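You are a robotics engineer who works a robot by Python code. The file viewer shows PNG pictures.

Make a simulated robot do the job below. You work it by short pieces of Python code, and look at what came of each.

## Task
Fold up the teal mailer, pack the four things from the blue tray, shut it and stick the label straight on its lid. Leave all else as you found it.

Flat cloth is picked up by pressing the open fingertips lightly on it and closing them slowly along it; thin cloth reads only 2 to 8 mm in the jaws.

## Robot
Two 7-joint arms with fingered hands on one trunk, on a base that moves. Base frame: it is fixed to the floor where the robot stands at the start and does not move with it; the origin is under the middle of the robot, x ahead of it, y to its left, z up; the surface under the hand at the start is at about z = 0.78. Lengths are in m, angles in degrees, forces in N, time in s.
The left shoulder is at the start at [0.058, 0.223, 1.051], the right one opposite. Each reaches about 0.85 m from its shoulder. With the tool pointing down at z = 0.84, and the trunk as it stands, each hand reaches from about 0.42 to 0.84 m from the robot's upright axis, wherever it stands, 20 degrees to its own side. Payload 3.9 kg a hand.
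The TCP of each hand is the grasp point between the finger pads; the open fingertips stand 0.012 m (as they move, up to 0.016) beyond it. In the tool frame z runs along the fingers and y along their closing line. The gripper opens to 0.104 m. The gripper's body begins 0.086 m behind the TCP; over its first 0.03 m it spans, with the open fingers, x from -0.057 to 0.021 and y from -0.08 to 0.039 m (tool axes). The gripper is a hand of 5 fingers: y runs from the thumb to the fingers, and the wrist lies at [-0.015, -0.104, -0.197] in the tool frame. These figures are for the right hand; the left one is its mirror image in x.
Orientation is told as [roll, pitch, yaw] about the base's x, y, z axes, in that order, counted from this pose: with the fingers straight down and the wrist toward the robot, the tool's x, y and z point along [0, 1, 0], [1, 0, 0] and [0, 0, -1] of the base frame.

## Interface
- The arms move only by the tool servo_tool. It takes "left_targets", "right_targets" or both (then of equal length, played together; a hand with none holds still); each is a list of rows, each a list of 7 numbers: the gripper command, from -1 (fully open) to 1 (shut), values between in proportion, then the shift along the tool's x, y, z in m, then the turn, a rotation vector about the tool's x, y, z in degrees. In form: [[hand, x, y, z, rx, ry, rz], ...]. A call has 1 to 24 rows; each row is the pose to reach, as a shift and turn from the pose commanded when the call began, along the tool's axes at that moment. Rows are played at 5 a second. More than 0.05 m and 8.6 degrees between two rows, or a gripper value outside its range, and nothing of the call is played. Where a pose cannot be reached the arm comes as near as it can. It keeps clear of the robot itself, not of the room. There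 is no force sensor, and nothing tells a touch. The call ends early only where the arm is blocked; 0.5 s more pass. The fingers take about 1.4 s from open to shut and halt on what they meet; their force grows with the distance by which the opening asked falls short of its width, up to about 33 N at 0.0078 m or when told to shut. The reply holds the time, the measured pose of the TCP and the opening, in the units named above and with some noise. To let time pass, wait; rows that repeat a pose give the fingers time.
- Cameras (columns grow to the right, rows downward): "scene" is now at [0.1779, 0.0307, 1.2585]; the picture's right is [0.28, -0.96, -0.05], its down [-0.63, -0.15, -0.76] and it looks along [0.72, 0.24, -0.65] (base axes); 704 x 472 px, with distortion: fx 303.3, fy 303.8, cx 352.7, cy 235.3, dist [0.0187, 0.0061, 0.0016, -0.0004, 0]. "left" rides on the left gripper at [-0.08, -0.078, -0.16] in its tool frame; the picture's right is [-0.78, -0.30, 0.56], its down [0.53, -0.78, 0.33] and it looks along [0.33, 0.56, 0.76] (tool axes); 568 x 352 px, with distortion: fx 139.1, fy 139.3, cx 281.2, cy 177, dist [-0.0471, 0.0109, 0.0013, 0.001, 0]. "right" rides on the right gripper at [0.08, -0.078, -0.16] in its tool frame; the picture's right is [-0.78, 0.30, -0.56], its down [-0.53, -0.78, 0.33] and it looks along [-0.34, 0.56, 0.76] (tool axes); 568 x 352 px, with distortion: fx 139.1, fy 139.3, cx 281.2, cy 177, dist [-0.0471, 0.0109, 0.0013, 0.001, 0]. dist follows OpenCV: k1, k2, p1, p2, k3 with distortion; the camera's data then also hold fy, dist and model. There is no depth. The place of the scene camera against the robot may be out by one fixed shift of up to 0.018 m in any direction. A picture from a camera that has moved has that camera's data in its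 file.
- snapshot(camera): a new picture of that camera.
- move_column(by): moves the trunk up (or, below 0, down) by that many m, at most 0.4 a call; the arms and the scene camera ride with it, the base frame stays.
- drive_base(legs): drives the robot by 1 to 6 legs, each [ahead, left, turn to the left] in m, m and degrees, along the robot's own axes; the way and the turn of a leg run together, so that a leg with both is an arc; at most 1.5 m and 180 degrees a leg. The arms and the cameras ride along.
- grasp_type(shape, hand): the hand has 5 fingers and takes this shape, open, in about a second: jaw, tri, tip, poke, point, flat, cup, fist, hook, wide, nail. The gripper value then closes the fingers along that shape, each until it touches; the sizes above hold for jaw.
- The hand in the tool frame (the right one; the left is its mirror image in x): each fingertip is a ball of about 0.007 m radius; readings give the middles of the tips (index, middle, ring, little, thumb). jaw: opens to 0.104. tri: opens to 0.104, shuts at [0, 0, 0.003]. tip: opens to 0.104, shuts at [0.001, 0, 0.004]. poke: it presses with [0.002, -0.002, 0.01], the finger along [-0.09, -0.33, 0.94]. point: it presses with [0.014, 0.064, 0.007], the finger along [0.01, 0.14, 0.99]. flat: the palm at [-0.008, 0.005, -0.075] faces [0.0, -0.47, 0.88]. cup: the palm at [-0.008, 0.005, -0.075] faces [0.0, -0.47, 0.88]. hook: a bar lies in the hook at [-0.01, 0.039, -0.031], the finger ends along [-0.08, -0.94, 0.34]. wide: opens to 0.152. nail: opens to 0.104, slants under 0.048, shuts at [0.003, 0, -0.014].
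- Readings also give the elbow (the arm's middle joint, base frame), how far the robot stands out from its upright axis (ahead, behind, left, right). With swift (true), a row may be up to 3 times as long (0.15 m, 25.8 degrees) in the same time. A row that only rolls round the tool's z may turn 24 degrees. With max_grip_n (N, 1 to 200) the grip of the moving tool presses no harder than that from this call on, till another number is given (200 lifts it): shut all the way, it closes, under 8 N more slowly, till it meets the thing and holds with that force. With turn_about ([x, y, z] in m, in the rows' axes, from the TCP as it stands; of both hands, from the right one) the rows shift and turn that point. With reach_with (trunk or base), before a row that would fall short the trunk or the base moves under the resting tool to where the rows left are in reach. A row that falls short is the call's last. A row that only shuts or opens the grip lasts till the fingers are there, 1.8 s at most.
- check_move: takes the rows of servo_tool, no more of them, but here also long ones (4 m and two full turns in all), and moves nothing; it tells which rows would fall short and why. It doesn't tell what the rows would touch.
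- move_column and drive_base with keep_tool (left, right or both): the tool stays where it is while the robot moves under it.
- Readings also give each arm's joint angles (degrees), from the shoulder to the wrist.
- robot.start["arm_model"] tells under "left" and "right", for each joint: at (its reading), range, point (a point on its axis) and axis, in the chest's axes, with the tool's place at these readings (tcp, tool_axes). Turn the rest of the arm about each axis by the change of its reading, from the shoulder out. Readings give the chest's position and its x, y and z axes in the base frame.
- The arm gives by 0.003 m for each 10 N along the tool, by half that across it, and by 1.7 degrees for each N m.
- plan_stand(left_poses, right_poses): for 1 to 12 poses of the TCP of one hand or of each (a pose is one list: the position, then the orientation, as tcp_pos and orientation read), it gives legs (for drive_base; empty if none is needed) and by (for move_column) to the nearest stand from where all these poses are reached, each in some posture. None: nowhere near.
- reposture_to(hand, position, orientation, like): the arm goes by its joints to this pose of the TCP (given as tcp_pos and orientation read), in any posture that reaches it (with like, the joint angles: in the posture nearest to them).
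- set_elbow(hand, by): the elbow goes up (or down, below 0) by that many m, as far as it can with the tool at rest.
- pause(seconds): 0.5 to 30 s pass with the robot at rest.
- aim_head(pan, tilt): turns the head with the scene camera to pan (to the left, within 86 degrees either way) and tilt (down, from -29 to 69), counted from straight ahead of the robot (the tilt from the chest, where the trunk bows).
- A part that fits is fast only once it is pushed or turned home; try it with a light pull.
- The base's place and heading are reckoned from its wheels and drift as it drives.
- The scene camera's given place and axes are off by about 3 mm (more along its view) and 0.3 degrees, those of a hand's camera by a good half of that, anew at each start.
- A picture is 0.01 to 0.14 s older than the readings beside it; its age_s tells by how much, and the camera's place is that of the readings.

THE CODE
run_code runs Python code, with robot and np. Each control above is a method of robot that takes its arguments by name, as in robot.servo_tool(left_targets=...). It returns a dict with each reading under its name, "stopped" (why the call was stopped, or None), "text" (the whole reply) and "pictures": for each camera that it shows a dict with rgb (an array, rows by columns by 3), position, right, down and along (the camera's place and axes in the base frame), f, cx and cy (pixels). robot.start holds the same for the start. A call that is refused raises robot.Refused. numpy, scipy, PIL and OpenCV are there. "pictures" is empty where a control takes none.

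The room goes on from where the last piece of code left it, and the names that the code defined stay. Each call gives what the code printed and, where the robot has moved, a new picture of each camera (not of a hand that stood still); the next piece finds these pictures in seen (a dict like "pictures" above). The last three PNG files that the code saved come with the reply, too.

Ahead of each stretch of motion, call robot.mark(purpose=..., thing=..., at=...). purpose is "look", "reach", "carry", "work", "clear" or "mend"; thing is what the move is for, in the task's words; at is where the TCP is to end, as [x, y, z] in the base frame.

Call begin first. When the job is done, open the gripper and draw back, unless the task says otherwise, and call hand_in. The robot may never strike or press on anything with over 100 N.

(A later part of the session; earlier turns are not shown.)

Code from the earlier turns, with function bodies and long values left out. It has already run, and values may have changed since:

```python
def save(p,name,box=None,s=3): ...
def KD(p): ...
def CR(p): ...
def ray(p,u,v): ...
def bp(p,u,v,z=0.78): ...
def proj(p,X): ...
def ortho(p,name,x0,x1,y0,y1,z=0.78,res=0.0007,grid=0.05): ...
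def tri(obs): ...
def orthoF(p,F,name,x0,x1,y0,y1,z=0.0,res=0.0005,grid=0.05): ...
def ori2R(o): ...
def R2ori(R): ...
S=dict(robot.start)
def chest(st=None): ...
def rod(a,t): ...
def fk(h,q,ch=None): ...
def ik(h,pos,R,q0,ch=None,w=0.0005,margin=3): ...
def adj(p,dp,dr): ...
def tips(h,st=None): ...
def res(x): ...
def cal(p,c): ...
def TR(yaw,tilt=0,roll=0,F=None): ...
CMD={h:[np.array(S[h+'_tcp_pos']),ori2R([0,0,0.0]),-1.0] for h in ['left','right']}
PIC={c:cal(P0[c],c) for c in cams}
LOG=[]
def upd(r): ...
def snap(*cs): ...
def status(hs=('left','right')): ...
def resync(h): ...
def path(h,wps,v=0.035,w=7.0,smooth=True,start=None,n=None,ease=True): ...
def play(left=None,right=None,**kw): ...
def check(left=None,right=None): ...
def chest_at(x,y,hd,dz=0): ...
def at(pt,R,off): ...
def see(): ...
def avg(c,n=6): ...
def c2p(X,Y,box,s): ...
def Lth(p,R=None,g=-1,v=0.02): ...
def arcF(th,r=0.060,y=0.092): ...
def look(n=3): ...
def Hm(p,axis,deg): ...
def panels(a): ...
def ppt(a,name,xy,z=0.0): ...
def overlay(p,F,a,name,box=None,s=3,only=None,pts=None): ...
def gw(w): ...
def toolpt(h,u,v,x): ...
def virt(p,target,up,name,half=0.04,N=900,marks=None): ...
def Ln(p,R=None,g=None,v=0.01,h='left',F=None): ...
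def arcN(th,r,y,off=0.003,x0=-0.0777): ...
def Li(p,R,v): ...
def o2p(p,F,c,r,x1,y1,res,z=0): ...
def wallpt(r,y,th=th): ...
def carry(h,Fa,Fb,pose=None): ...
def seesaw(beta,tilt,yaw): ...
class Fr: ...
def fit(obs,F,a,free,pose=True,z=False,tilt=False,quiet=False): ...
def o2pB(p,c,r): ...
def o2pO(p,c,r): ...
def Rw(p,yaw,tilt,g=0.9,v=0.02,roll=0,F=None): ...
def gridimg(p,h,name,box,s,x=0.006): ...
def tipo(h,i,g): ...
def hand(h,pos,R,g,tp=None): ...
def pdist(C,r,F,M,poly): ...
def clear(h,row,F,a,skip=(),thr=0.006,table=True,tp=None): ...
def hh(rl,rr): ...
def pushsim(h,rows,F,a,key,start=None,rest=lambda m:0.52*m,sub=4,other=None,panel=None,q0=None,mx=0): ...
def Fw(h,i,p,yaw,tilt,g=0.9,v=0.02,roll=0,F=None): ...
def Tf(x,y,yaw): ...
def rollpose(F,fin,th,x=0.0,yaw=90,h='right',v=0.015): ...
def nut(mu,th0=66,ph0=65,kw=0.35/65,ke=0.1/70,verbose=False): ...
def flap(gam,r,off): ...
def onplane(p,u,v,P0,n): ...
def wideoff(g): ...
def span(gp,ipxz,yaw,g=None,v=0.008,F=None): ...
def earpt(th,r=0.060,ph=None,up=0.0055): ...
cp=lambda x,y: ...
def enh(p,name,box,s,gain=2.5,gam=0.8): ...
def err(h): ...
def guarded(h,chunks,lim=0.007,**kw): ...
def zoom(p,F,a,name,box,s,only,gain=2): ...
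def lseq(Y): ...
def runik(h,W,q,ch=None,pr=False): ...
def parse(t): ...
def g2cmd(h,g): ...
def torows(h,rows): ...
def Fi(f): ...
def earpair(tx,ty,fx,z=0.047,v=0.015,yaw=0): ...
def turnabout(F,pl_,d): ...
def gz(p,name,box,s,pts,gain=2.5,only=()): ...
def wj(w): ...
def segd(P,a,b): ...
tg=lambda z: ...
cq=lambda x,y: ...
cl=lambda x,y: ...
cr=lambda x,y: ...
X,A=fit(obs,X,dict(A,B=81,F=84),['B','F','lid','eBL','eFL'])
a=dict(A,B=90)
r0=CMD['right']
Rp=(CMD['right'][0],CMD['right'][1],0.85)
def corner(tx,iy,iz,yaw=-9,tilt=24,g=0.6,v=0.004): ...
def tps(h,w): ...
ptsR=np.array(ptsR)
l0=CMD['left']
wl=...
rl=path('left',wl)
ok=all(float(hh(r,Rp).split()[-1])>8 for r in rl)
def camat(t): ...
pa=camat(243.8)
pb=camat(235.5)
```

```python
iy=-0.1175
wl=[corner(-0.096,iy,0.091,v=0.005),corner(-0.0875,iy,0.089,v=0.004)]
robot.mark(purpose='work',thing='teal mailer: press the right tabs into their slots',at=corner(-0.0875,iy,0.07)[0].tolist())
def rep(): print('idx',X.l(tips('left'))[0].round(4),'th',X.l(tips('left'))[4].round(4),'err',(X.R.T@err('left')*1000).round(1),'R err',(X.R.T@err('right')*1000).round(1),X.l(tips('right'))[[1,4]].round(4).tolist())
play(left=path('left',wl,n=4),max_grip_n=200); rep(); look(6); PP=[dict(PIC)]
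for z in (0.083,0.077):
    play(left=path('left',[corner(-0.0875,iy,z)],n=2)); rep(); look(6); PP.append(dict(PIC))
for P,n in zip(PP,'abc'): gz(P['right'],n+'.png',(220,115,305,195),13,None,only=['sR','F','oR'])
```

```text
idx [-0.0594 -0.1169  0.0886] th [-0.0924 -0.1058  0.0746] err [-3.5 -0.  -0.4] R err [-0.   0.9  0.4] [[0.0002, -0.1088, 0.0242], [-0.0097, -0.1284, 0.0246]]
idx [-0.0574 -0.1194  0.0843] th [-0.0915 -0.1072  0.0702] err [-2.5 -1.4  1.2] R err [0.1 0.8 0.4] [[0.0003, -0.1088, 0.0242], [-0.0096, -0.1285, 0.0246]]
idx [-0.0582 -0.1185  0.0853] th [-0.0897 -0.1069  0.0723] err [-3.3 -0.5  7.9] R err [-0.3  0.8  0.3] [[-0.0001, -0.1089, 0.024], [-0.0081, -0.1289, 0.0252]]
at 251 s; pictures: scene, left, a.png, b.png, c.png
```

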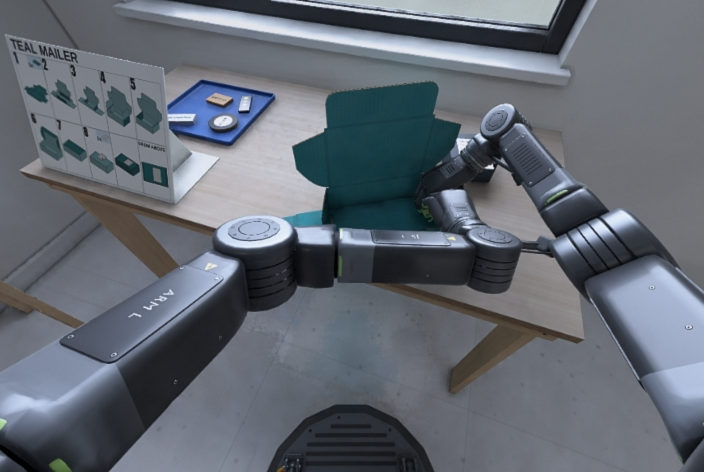

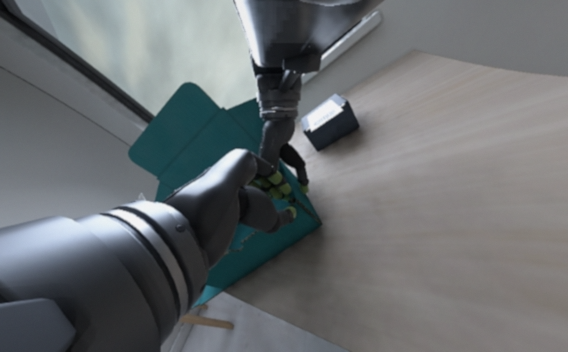

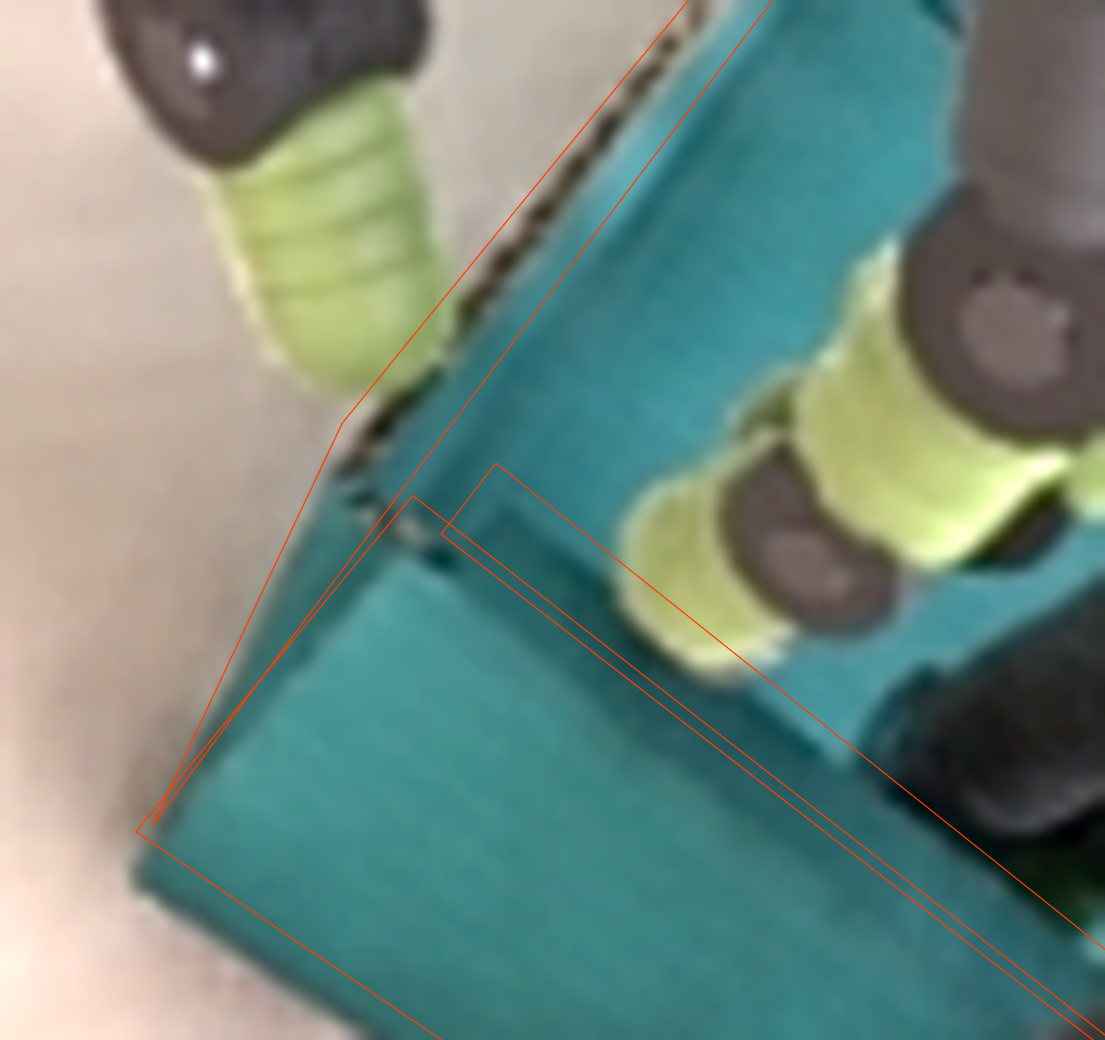

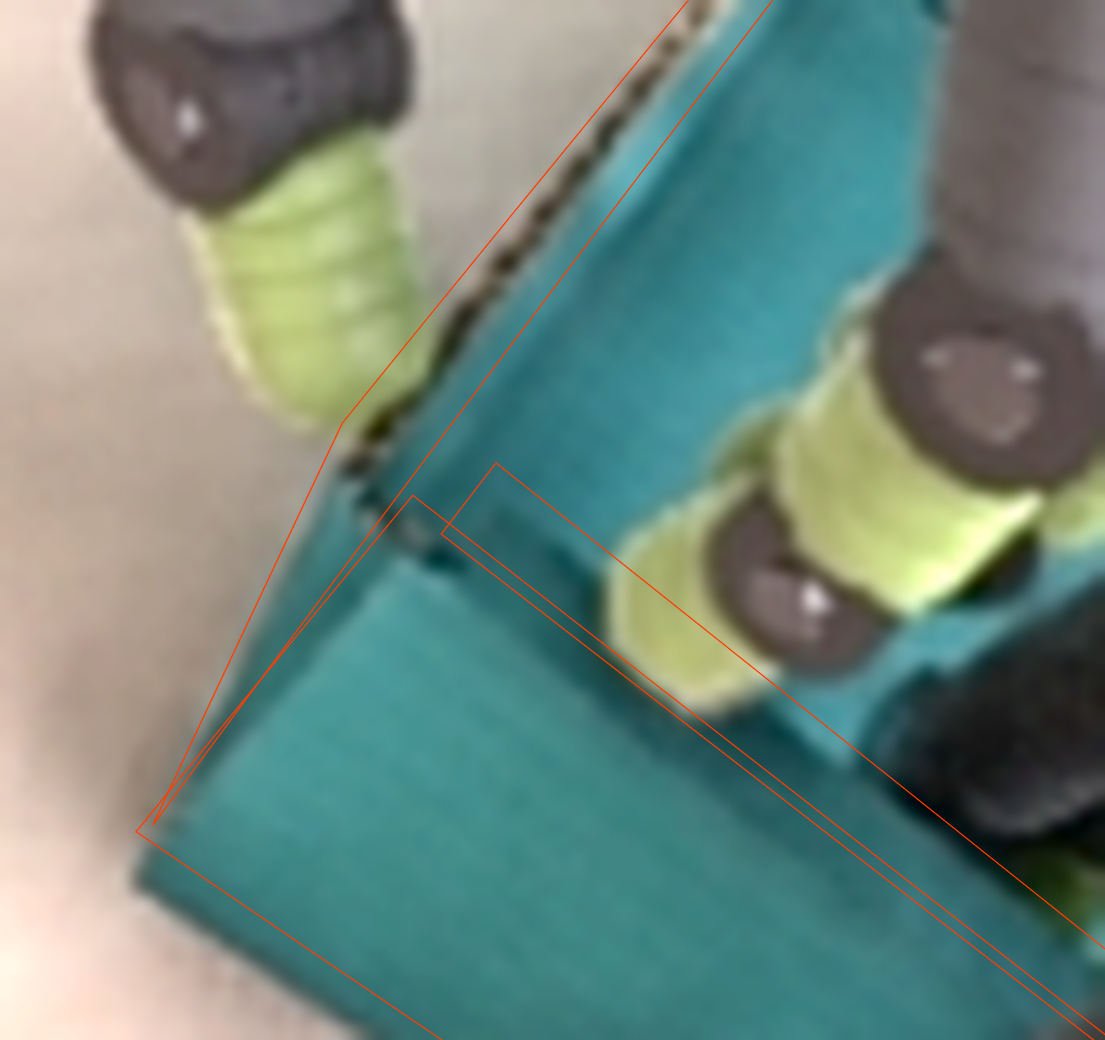

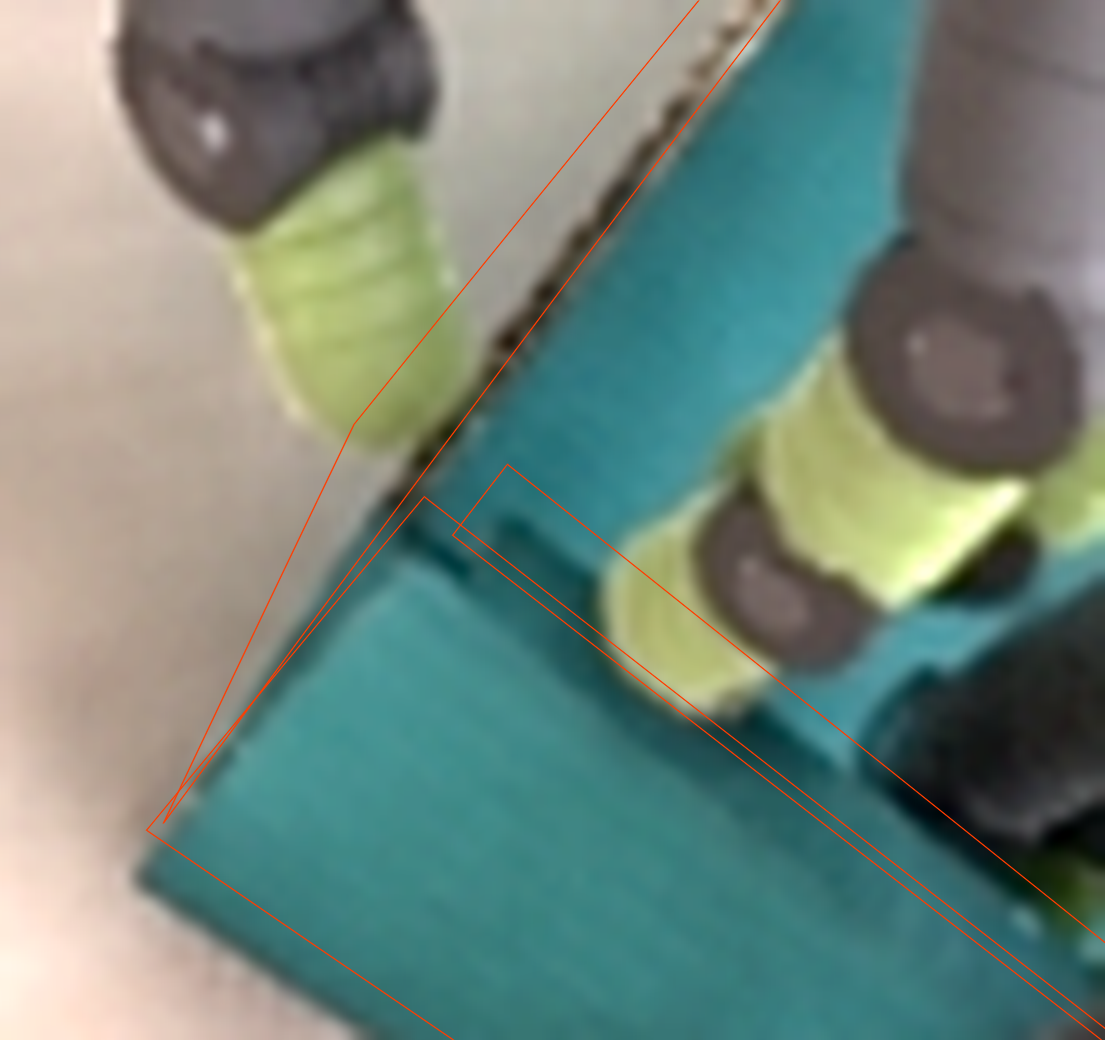

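```python
r0=CMD['right']
wr=(r0[0]+[0,0,-0.011],r0[1],1.0,0.003)
play(left=path('left',[corner(-0.0875,iy+0.001,0.073)],n=3),right=path('right',[wr],n=5,ease=False)); rep(); status(); look(6); PP.append(dict(PIC))
gz(PP[2]['right'],'a.png',(220,115,305,195),13,None,only=['sR','F','oR'])
gz(PIC['right'],'b.png',(220,115,305,195),13,None,only=['sR','F','oR'])
gz(PIC['left'],'c.png',(255,145,345,235),11,None,only=['sR','F','oR'])
```

```text
idx [-0.0584 -0.1161  0.0841] th [-0.0913 -0.1046  0.0693] err [-4.2  0.7 10.1] R err [ 0.6 -0.8  8.1] [[0.0003, -0.1102, 0.0213], [-0.0096, -0.1289, 0.0229]]
left B [-0.103  -0.1982  0.0818] ori [-0.4, -25.0, 18.3] err [-4.  -1.3 10.1] 1.1 deg w 0.0214 wide q [66.8, -15.5, -93.0, 73.0, 2.9, -90.4, 94.4]
right B [-0.0343 -0.2008  0.0264] ori [-0.4, -1.4, 121.3] err [ 0.9 -0.4  8.1] 0.6 deg w 0.0115 jaw q [65.2, 19.3, -43.9, 36.4, 84.3, -93.5, -98.4]
t 252.2 stopped None chest [0.0097, -0.0886, 1.16]
at 252 s; pictures: scene, a.png, b.png, c.png
```

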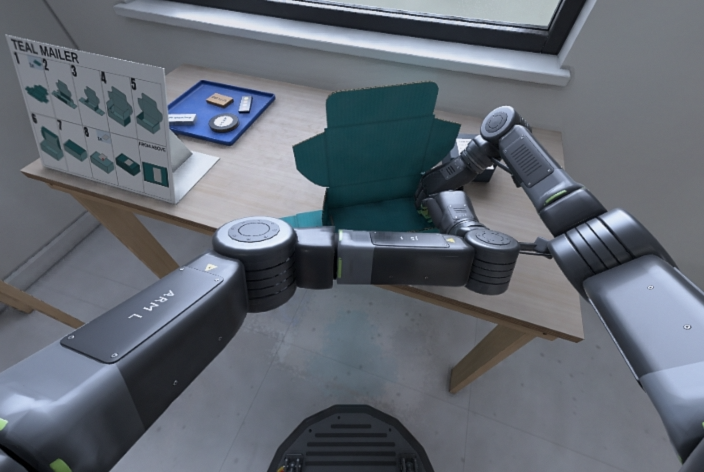

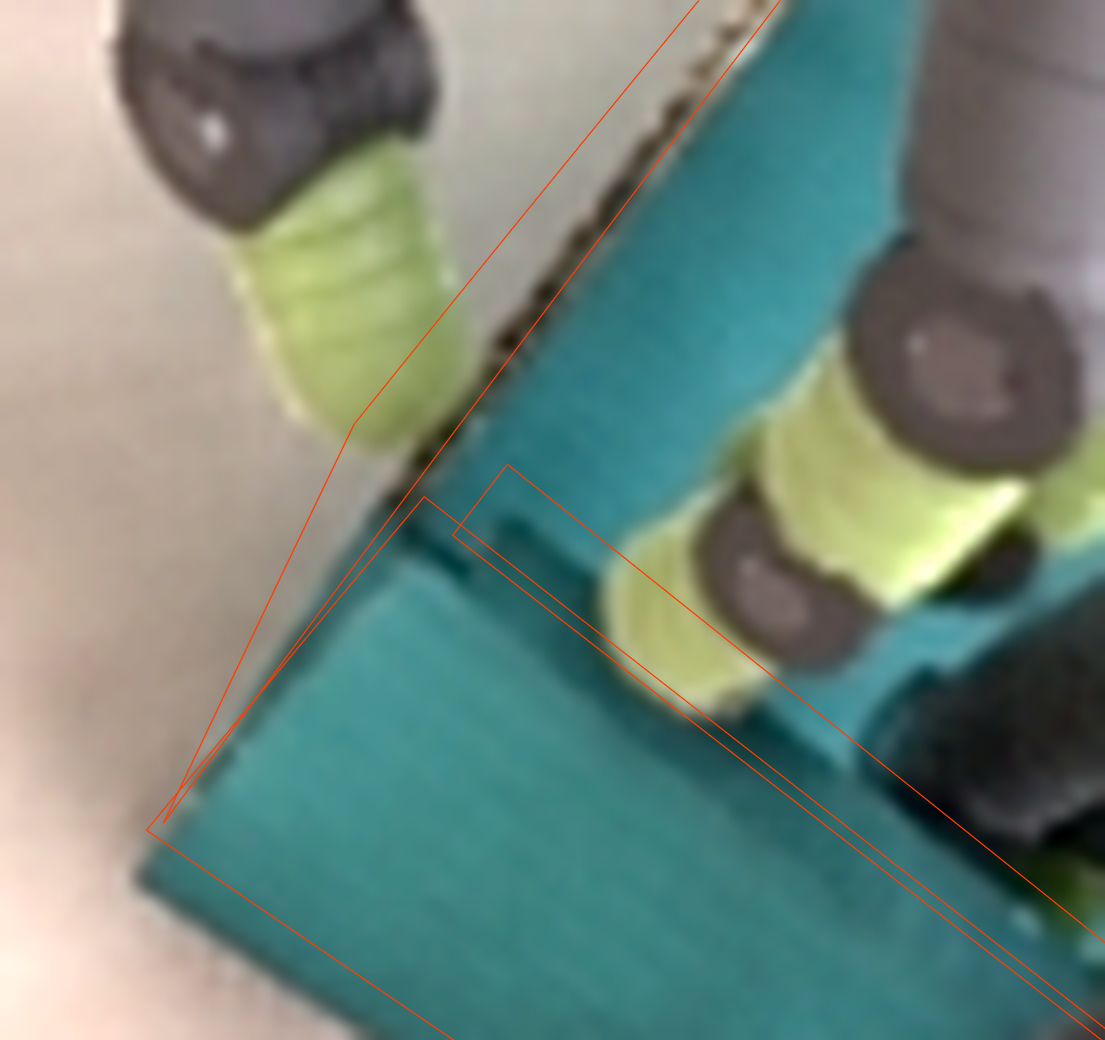

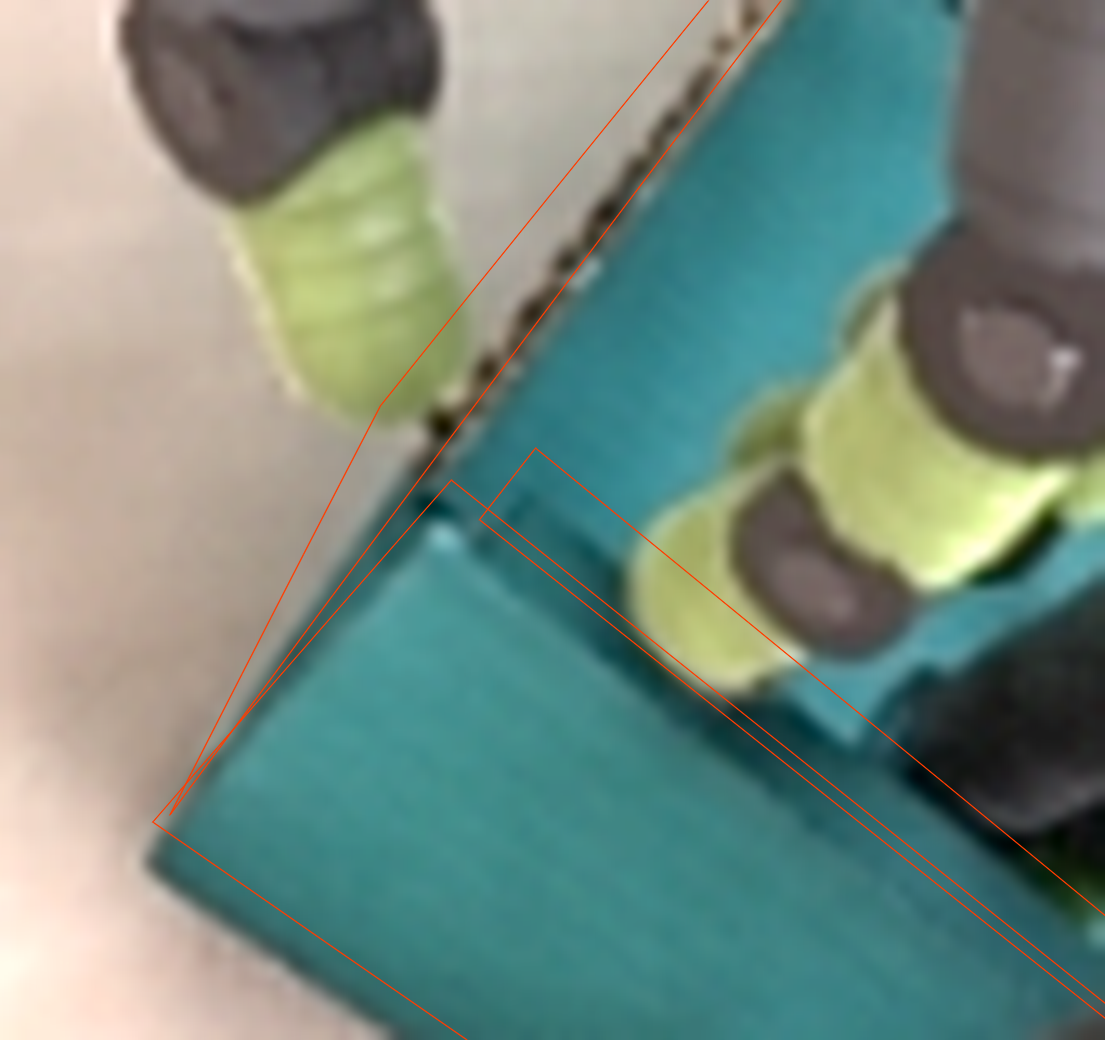

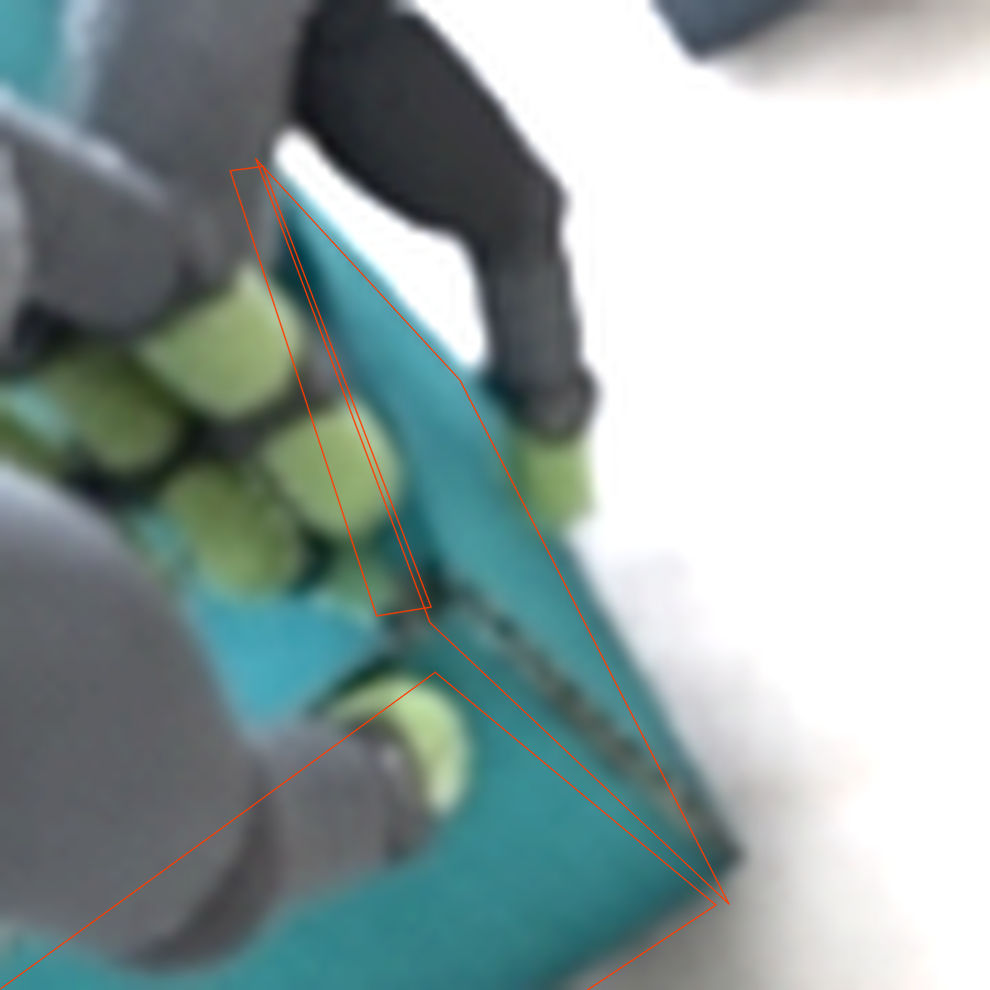

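```python
r0=CMD['right']
wr=(r0[0]+[0,0,-0.004],r0[1],1.0,0.002)
play(left=path('left',[corner(-0.0875,iy+0.0022,0.0705)],n=3),right=path('right',[wr],n=3,ease=False)); rep(); status(); look(8); PP.append(dict(PIC))
print([l for l in LOG[-1].split('\n') if not l.split(':')[0] in S])
gz(PIC['right'],'b.png',(220,115,305,195),13,None,only=[])
gz(PP[-2]['right'],'a.png',(220,115,305,195),13,None,only=[])
gz(PP[0]['right'],'c.png',(220,115,305,195),13,None,only=[])
```

```text
idx [-0.059  -0.1158  0.0831] th [-0.0914 -0.1048  0.0693] err [-4.3 -0.8 12.7] R err [1.5 1.1 9.1] [[0.0011, -0.1082, 0.0183], [-0.0072, -0.1284, 0.0199]]
left B [-0.1031 -0.1985  0.0819] ori [-0.6, -25.2, 18.1] err [-3.5 -2.7 12.7] 1.4 deg w 0.0202 wide q [66.7, -15.4, -93.1, 73.1, 2.6, -90.2, 94.5]
right B [-0.0338 -0.1988  0.0234] ori [-0.5, -1.3, 121.5] err [0.8 1.7 9.1] 0.7 deg w 0.0115 jaw q [65.1, 18.9, -43.9, 35.7, 84.2, -93.2, -99.0]
t 253.3 stopped None chest [0.0092, -0.089, 1.1599]
[]
at 253 s; pictures: scene, right, b.png, a.png, c.png
```

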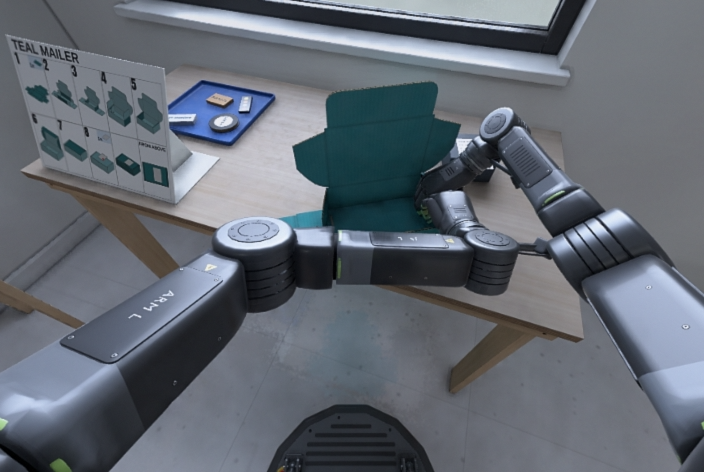

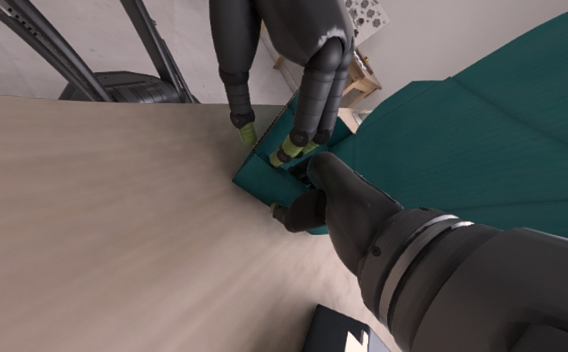

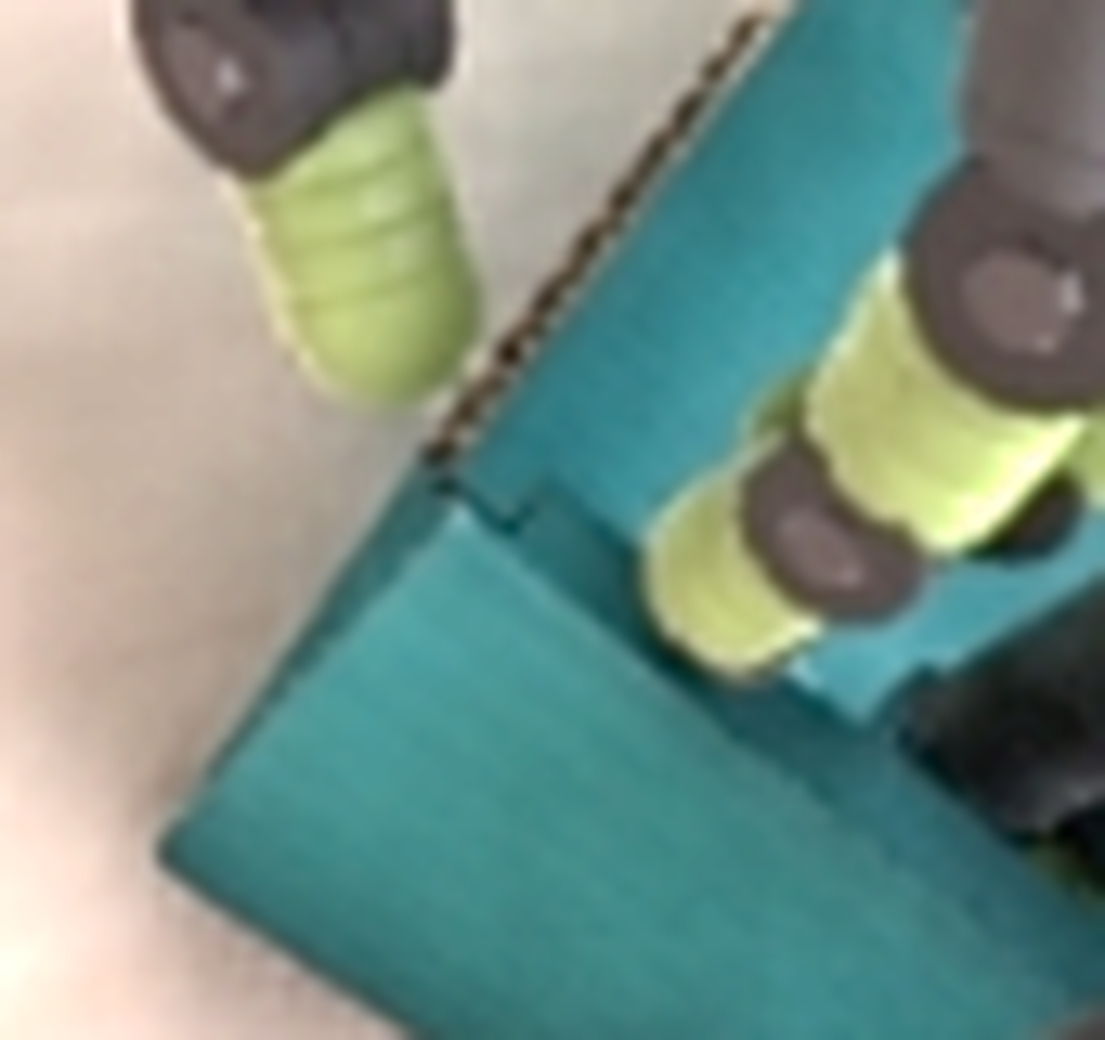

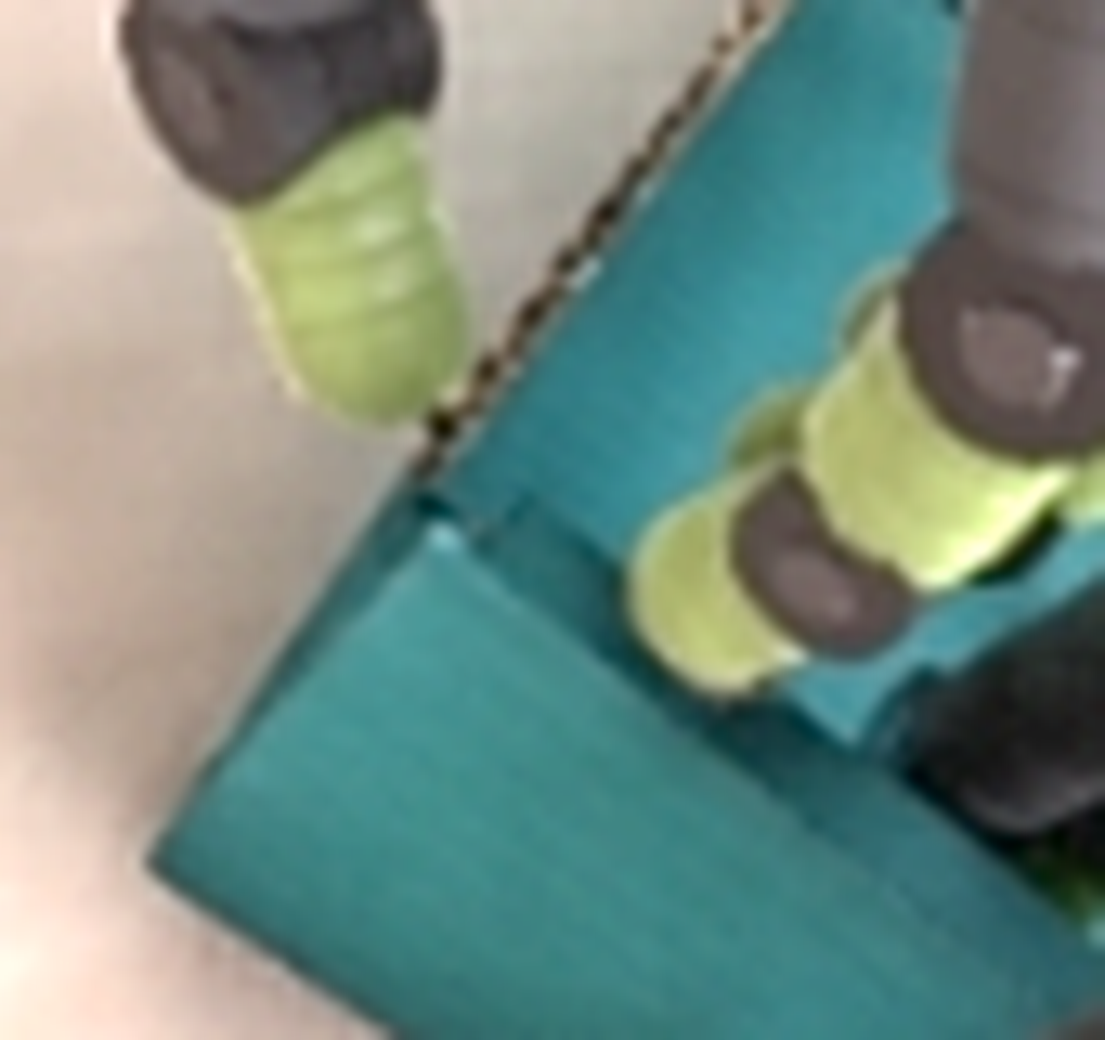

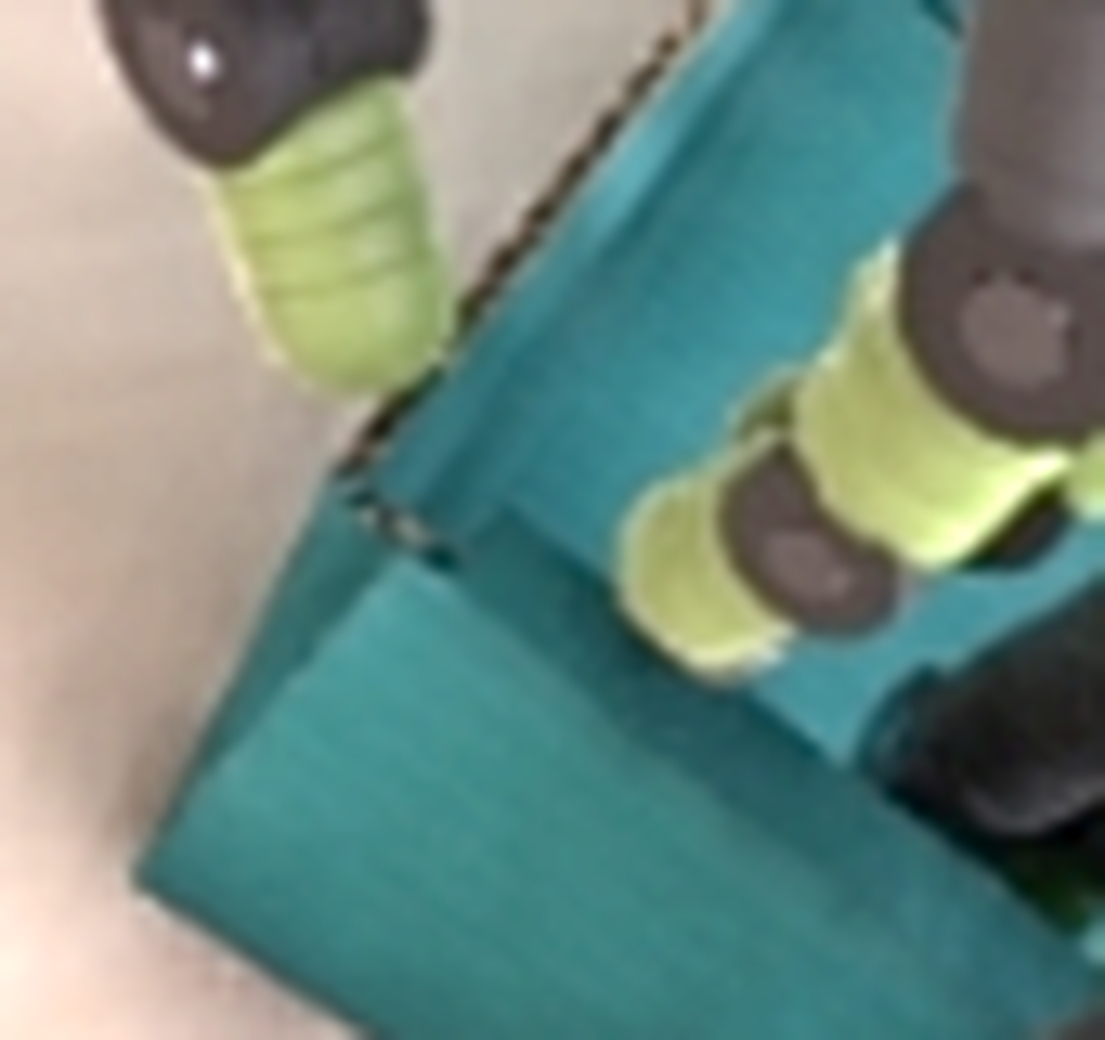

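```python
r0=CMD['right']; pm=np.array(S['right_tcp_pos'])
rr=[(r0[0]*0.5+pm*0.5,r0[1],1.0),(pm+[0,0,-0.002],r0[1],0.8),(pm+[0,0,-0.001],r0[1],0.55),(pm+[0,0,-0.001],r0[1],0.35)]
robot.mark(purpose='clear',thing='teal mailer: let go of the right wall',at=rr[-1][0].tolist())
play(right=rr); rep(); look(6); PP.append(dict(PIC))
play(left=path('left',[corner(-0.088,iy+0.002,0.083),corner(-0.092,iy+0.002,0.092)],n=5,ease=False)); rep(); status(); look(6)
gz(PP[-1]['right'],'a.png',(210,105,330,235),8,None,only=[])
gz(PIC['right'],'b.png',(210,105,330,235),8,None,only=[])
overlay(PIC['scene'],X,A,'c.png',(250,60,490,290),5,only=['dL','dR','lid','iR'])
```

```text
idx [-0.06   -0.1172  0.0823] th [-0.0907 -0.1059  0.0682] err [-3.6 -1.8 11.6] R err [0.1 0.4 1.4] [[0.001, -0.0963, 0.0181], [-0.007, -0.1465, 0.0173]]
idx [-0.0624 -0.1146  0.0923] th [-0.0935 -0.1033  0.0791] err [-1.6  0.9  0.6] R err [1.9 0.4 0.3] [[0.0028, -0.0963, 0.017], [-0.0052, -0.1466, 0.0162]]
left B [-0.1052 -0.1974  0.0913] ori [0.0, -23.7, 18.2] err [-1.9  0.1  0.6] 0.3 deg w 0.019 wide q [67.5, -15.0, -91.4, 75.5, 4.2, -92.6, 92.7]
right B [-0.0321 -0.198   0.0227] ori [0.1, -1.2, 121.1] err [1.5 1.2 0.3] 0.2 deg w 0.0349 jaw q [65.3, 18.7, -43.9, 35.9, 83.9, -93.4, -98.1]
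t 257.3 stopped None chest [0.0138, -0.0874, 1.1605]
at 257 s; pictures: scene, right, left, a.png, b.png, c.png
```

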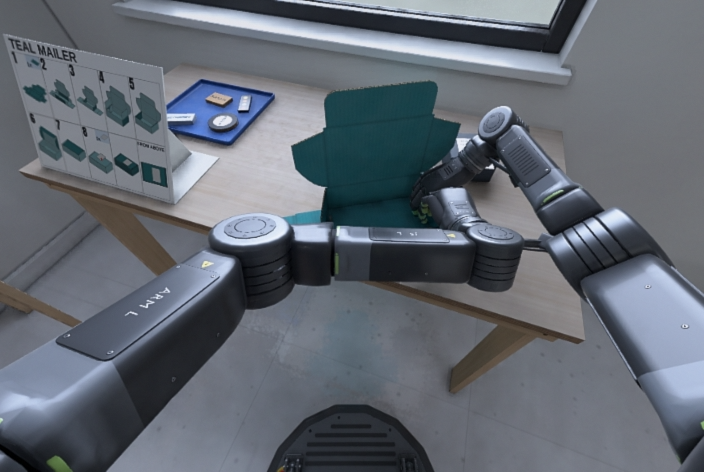

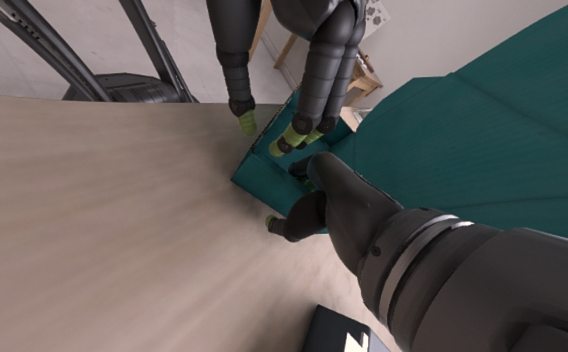

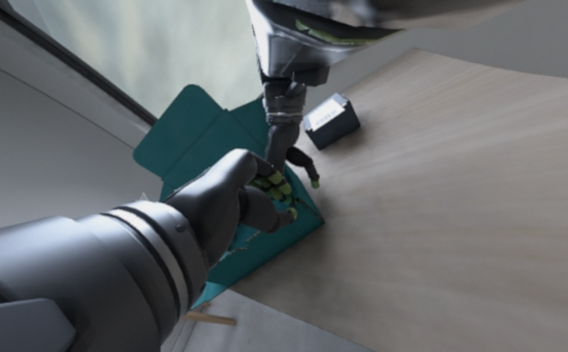

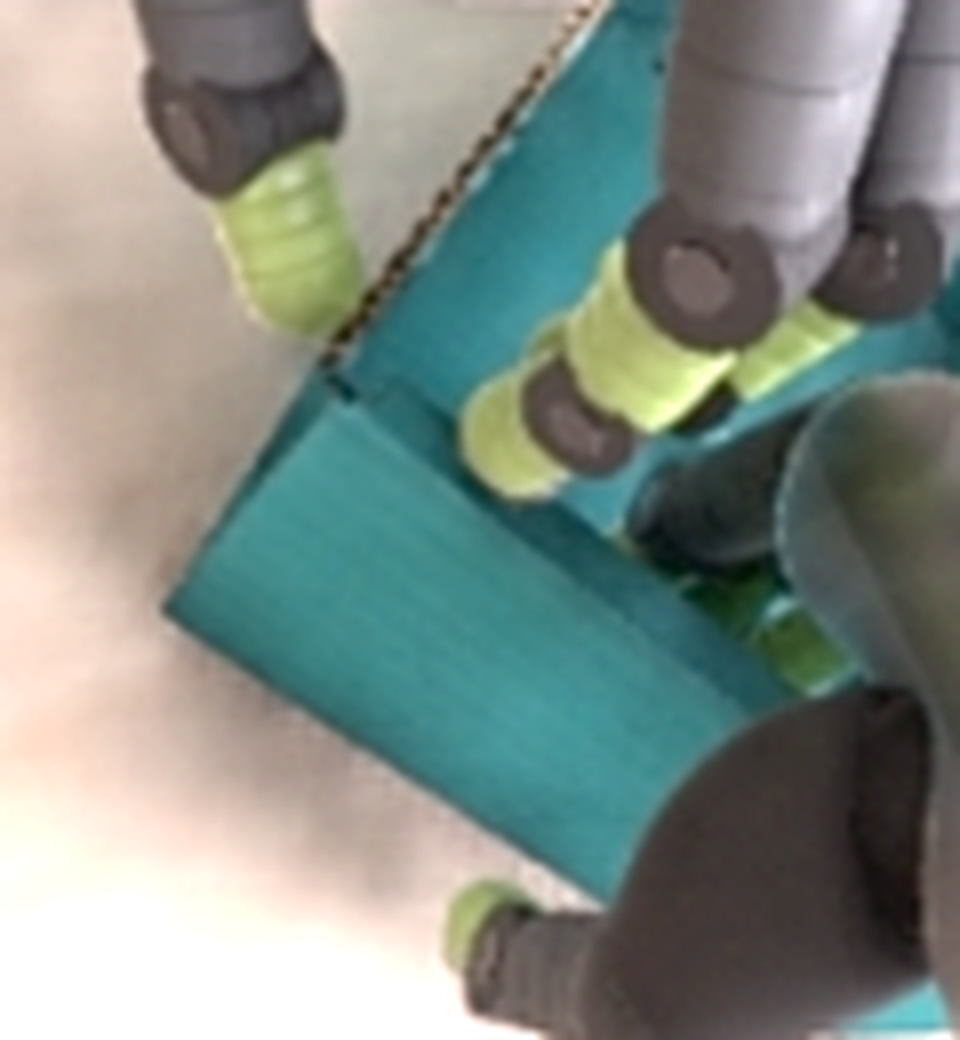

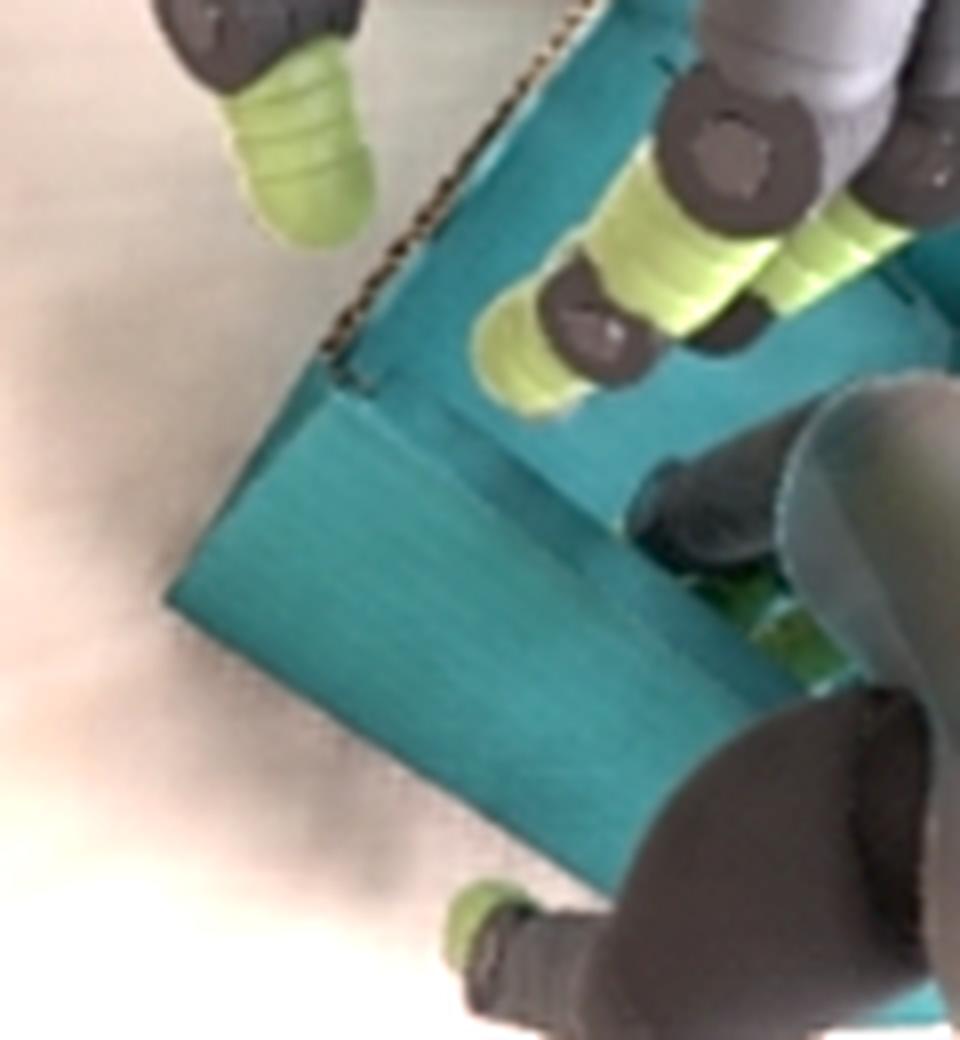

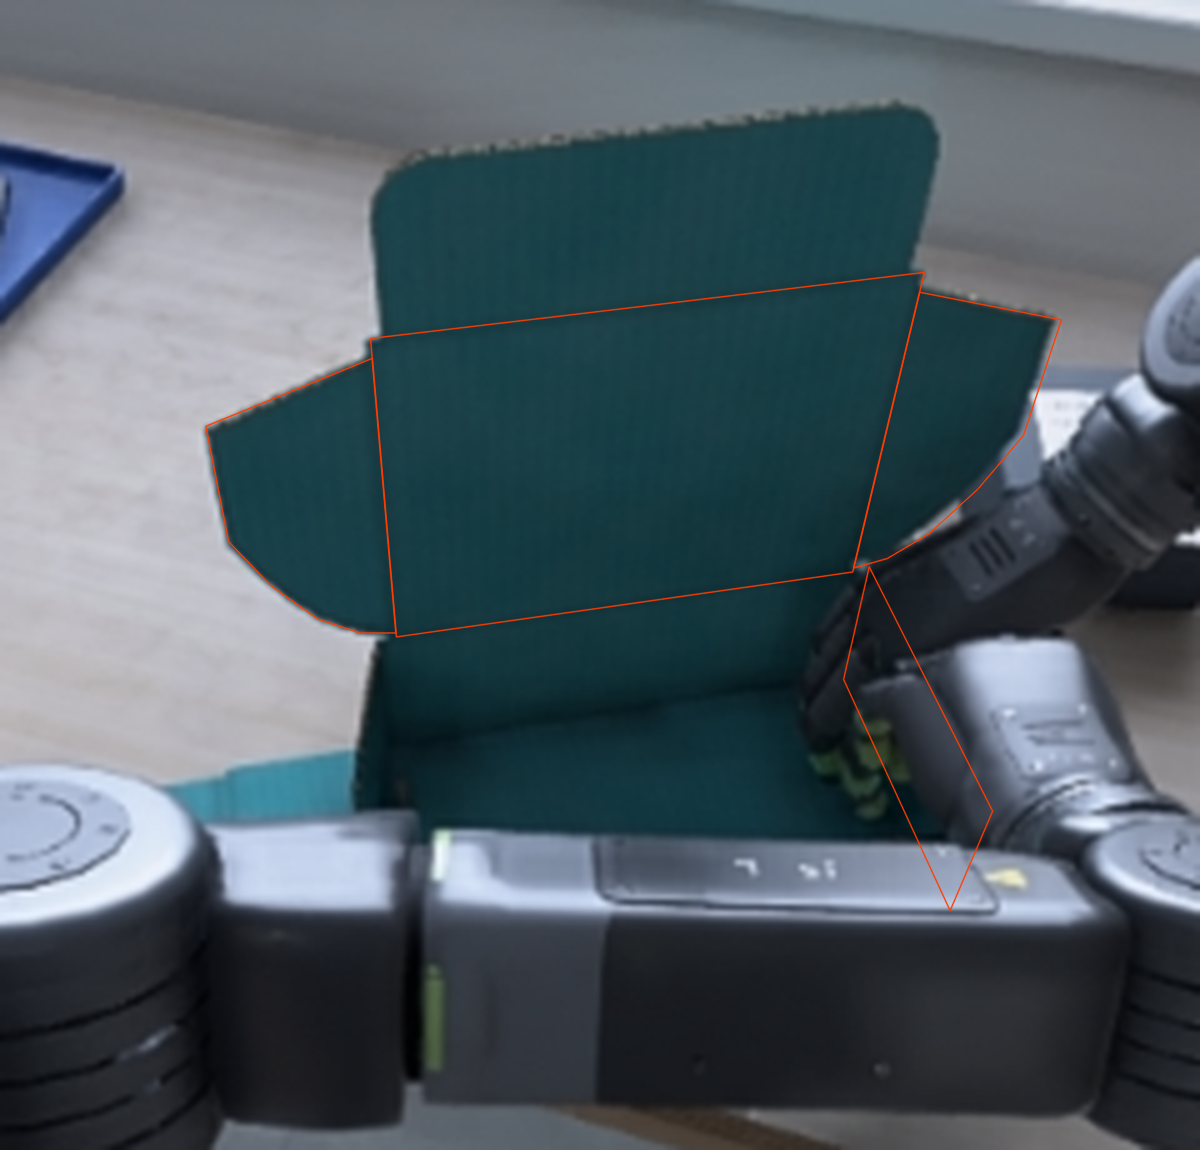

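```python
A.update(oR=90,sR=90,iR=90,F=89,B=90)
l0=CMD['left']; r0=CMD['right']
wl=[(l0[0]+X.R@np.array([-0.004,0.012,0.012]),l0[1],0.5,0.02),earpair(-0.125,-0.02,-0.065,0.112,0.04,yaw=-6),earpair(-0.066,0.13,0.009,0.106,0.045),earpair(-0.050,0.166,0.025,0.088,0.02)]
wl[1]=(wl[1][0],TR(-6,12,0,X))+wl[1][2:]
rl=path('left',wl)
hold=lambda z,v=0.02:(X.w((-0.008,-0.047,z)),TR(90,0,0,X),-0.3,v)
wr=[(r0[0]+[0,0,0.068],r0[1],0.3,0.03),(X.w((-0.008,-0.085,0.104)),TR(92,0,0,X),0.1,0.03),hold(0.085,0.03),hold(0.024,0.03),hold(0.0045,0.008)]
rr=[tuple(r0)]*3+path('right',wr); print(len(rl),len(rr))
N=max(len(rl),len(rr)); rl2=rl+[rl[-1]]*(N-len(rl))
for a_,b_ in zip(rl2,rr): print(X.l(a_[0]).round(3),X.l(b_[0]).round(3),clear('left',a_,X,A,thr=0.004),clear('right',b_,X,A,thr=0.004),hh(a_,b_))
print(hh(earpair(-0.068,0.067,0.064),rr[-1]))
_=check(left=rl2,right=rr)
```

```text
10 14
[-0.079 -0.1    0.096] [-0.009 -0.121  0.02 ] [] [] mid0.94-idx0.00 17
[-0.085 -0.071  0.105] [-0.009 -0.121  0.02 ] [] [] idx1.00-idx0.00 26
[-0.092 -0.034  0.112] [-0.009 -0.121  0.02 ] [] [] idx1.00-idx0.00 51
[-0.084  0.004  0.114] [-0.009 -0.121  0.036] [] [] idx0.83-idx0.00 77
[-0.067  0.044  0.112] [-0.009 -0.121  0.064] [] [] idx0.83-idx0.39 109
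[-0.049  0.083  0.111] [-0.008 -0.117  0.09 ] [] [] idx0.56-mid0.50 138
[-0.032  0.122  0.109] [-0.008 -0.091  0.101] [] [] cam-idx0.00 131
[-0.023  0.143  0.103] [-0.008 -0.066  0.094] [] [] cam-idx0.00 122
[-0.016  0.159  0.095] [-0.008 -0.047  0.077] [] [] cam-idx0.00 123
[-0.013  0.166  0.091] [-0.008 -0.047  0.049] [] [] cam-palm 142
[-0.013  0.166  0.091] [-0.008 -0.047  0.023] [] [] idx1.00-ring0.56 150
[-0.013  0.166  0.091] [-0.008 -0.047  0.015] [] [] idx1.00-ring0.56 152
[-0.013  0.166  0.091] [-0.008 -0.047  0.008] [] ['base:mid1.00 -3', 'table:mid1.00 -0'] idx1.00-ring0.56 153
[-0.013  0.166  0.091] [-0.008 -0.047  0.004] [] ['base:mid1.00 -7', 'table:mid1.00 -4'] idx1.00-ring0.50 154
idx0.78-lit0.56 56
every row is in reach
left fingertips at the last pose, as now bent (base frame): [[0.506, 0.139, 0.869], [0.498, 0.154, 0.869], [0.492, 0.169, 0.873], [0.487, 0.183, 0.885], [0.472, 0.128, 0.87]]
right fingertips at the last pose, as now bent (base frame): [[0.574, -0.032, 0.783], [0.589, -0.024, 0.783], [0.603, -0.016, 0.786], [0.615, -0.007, 0.8], [0.602, -0.072, 0.784]]
at 257 s; pictures: scene
```

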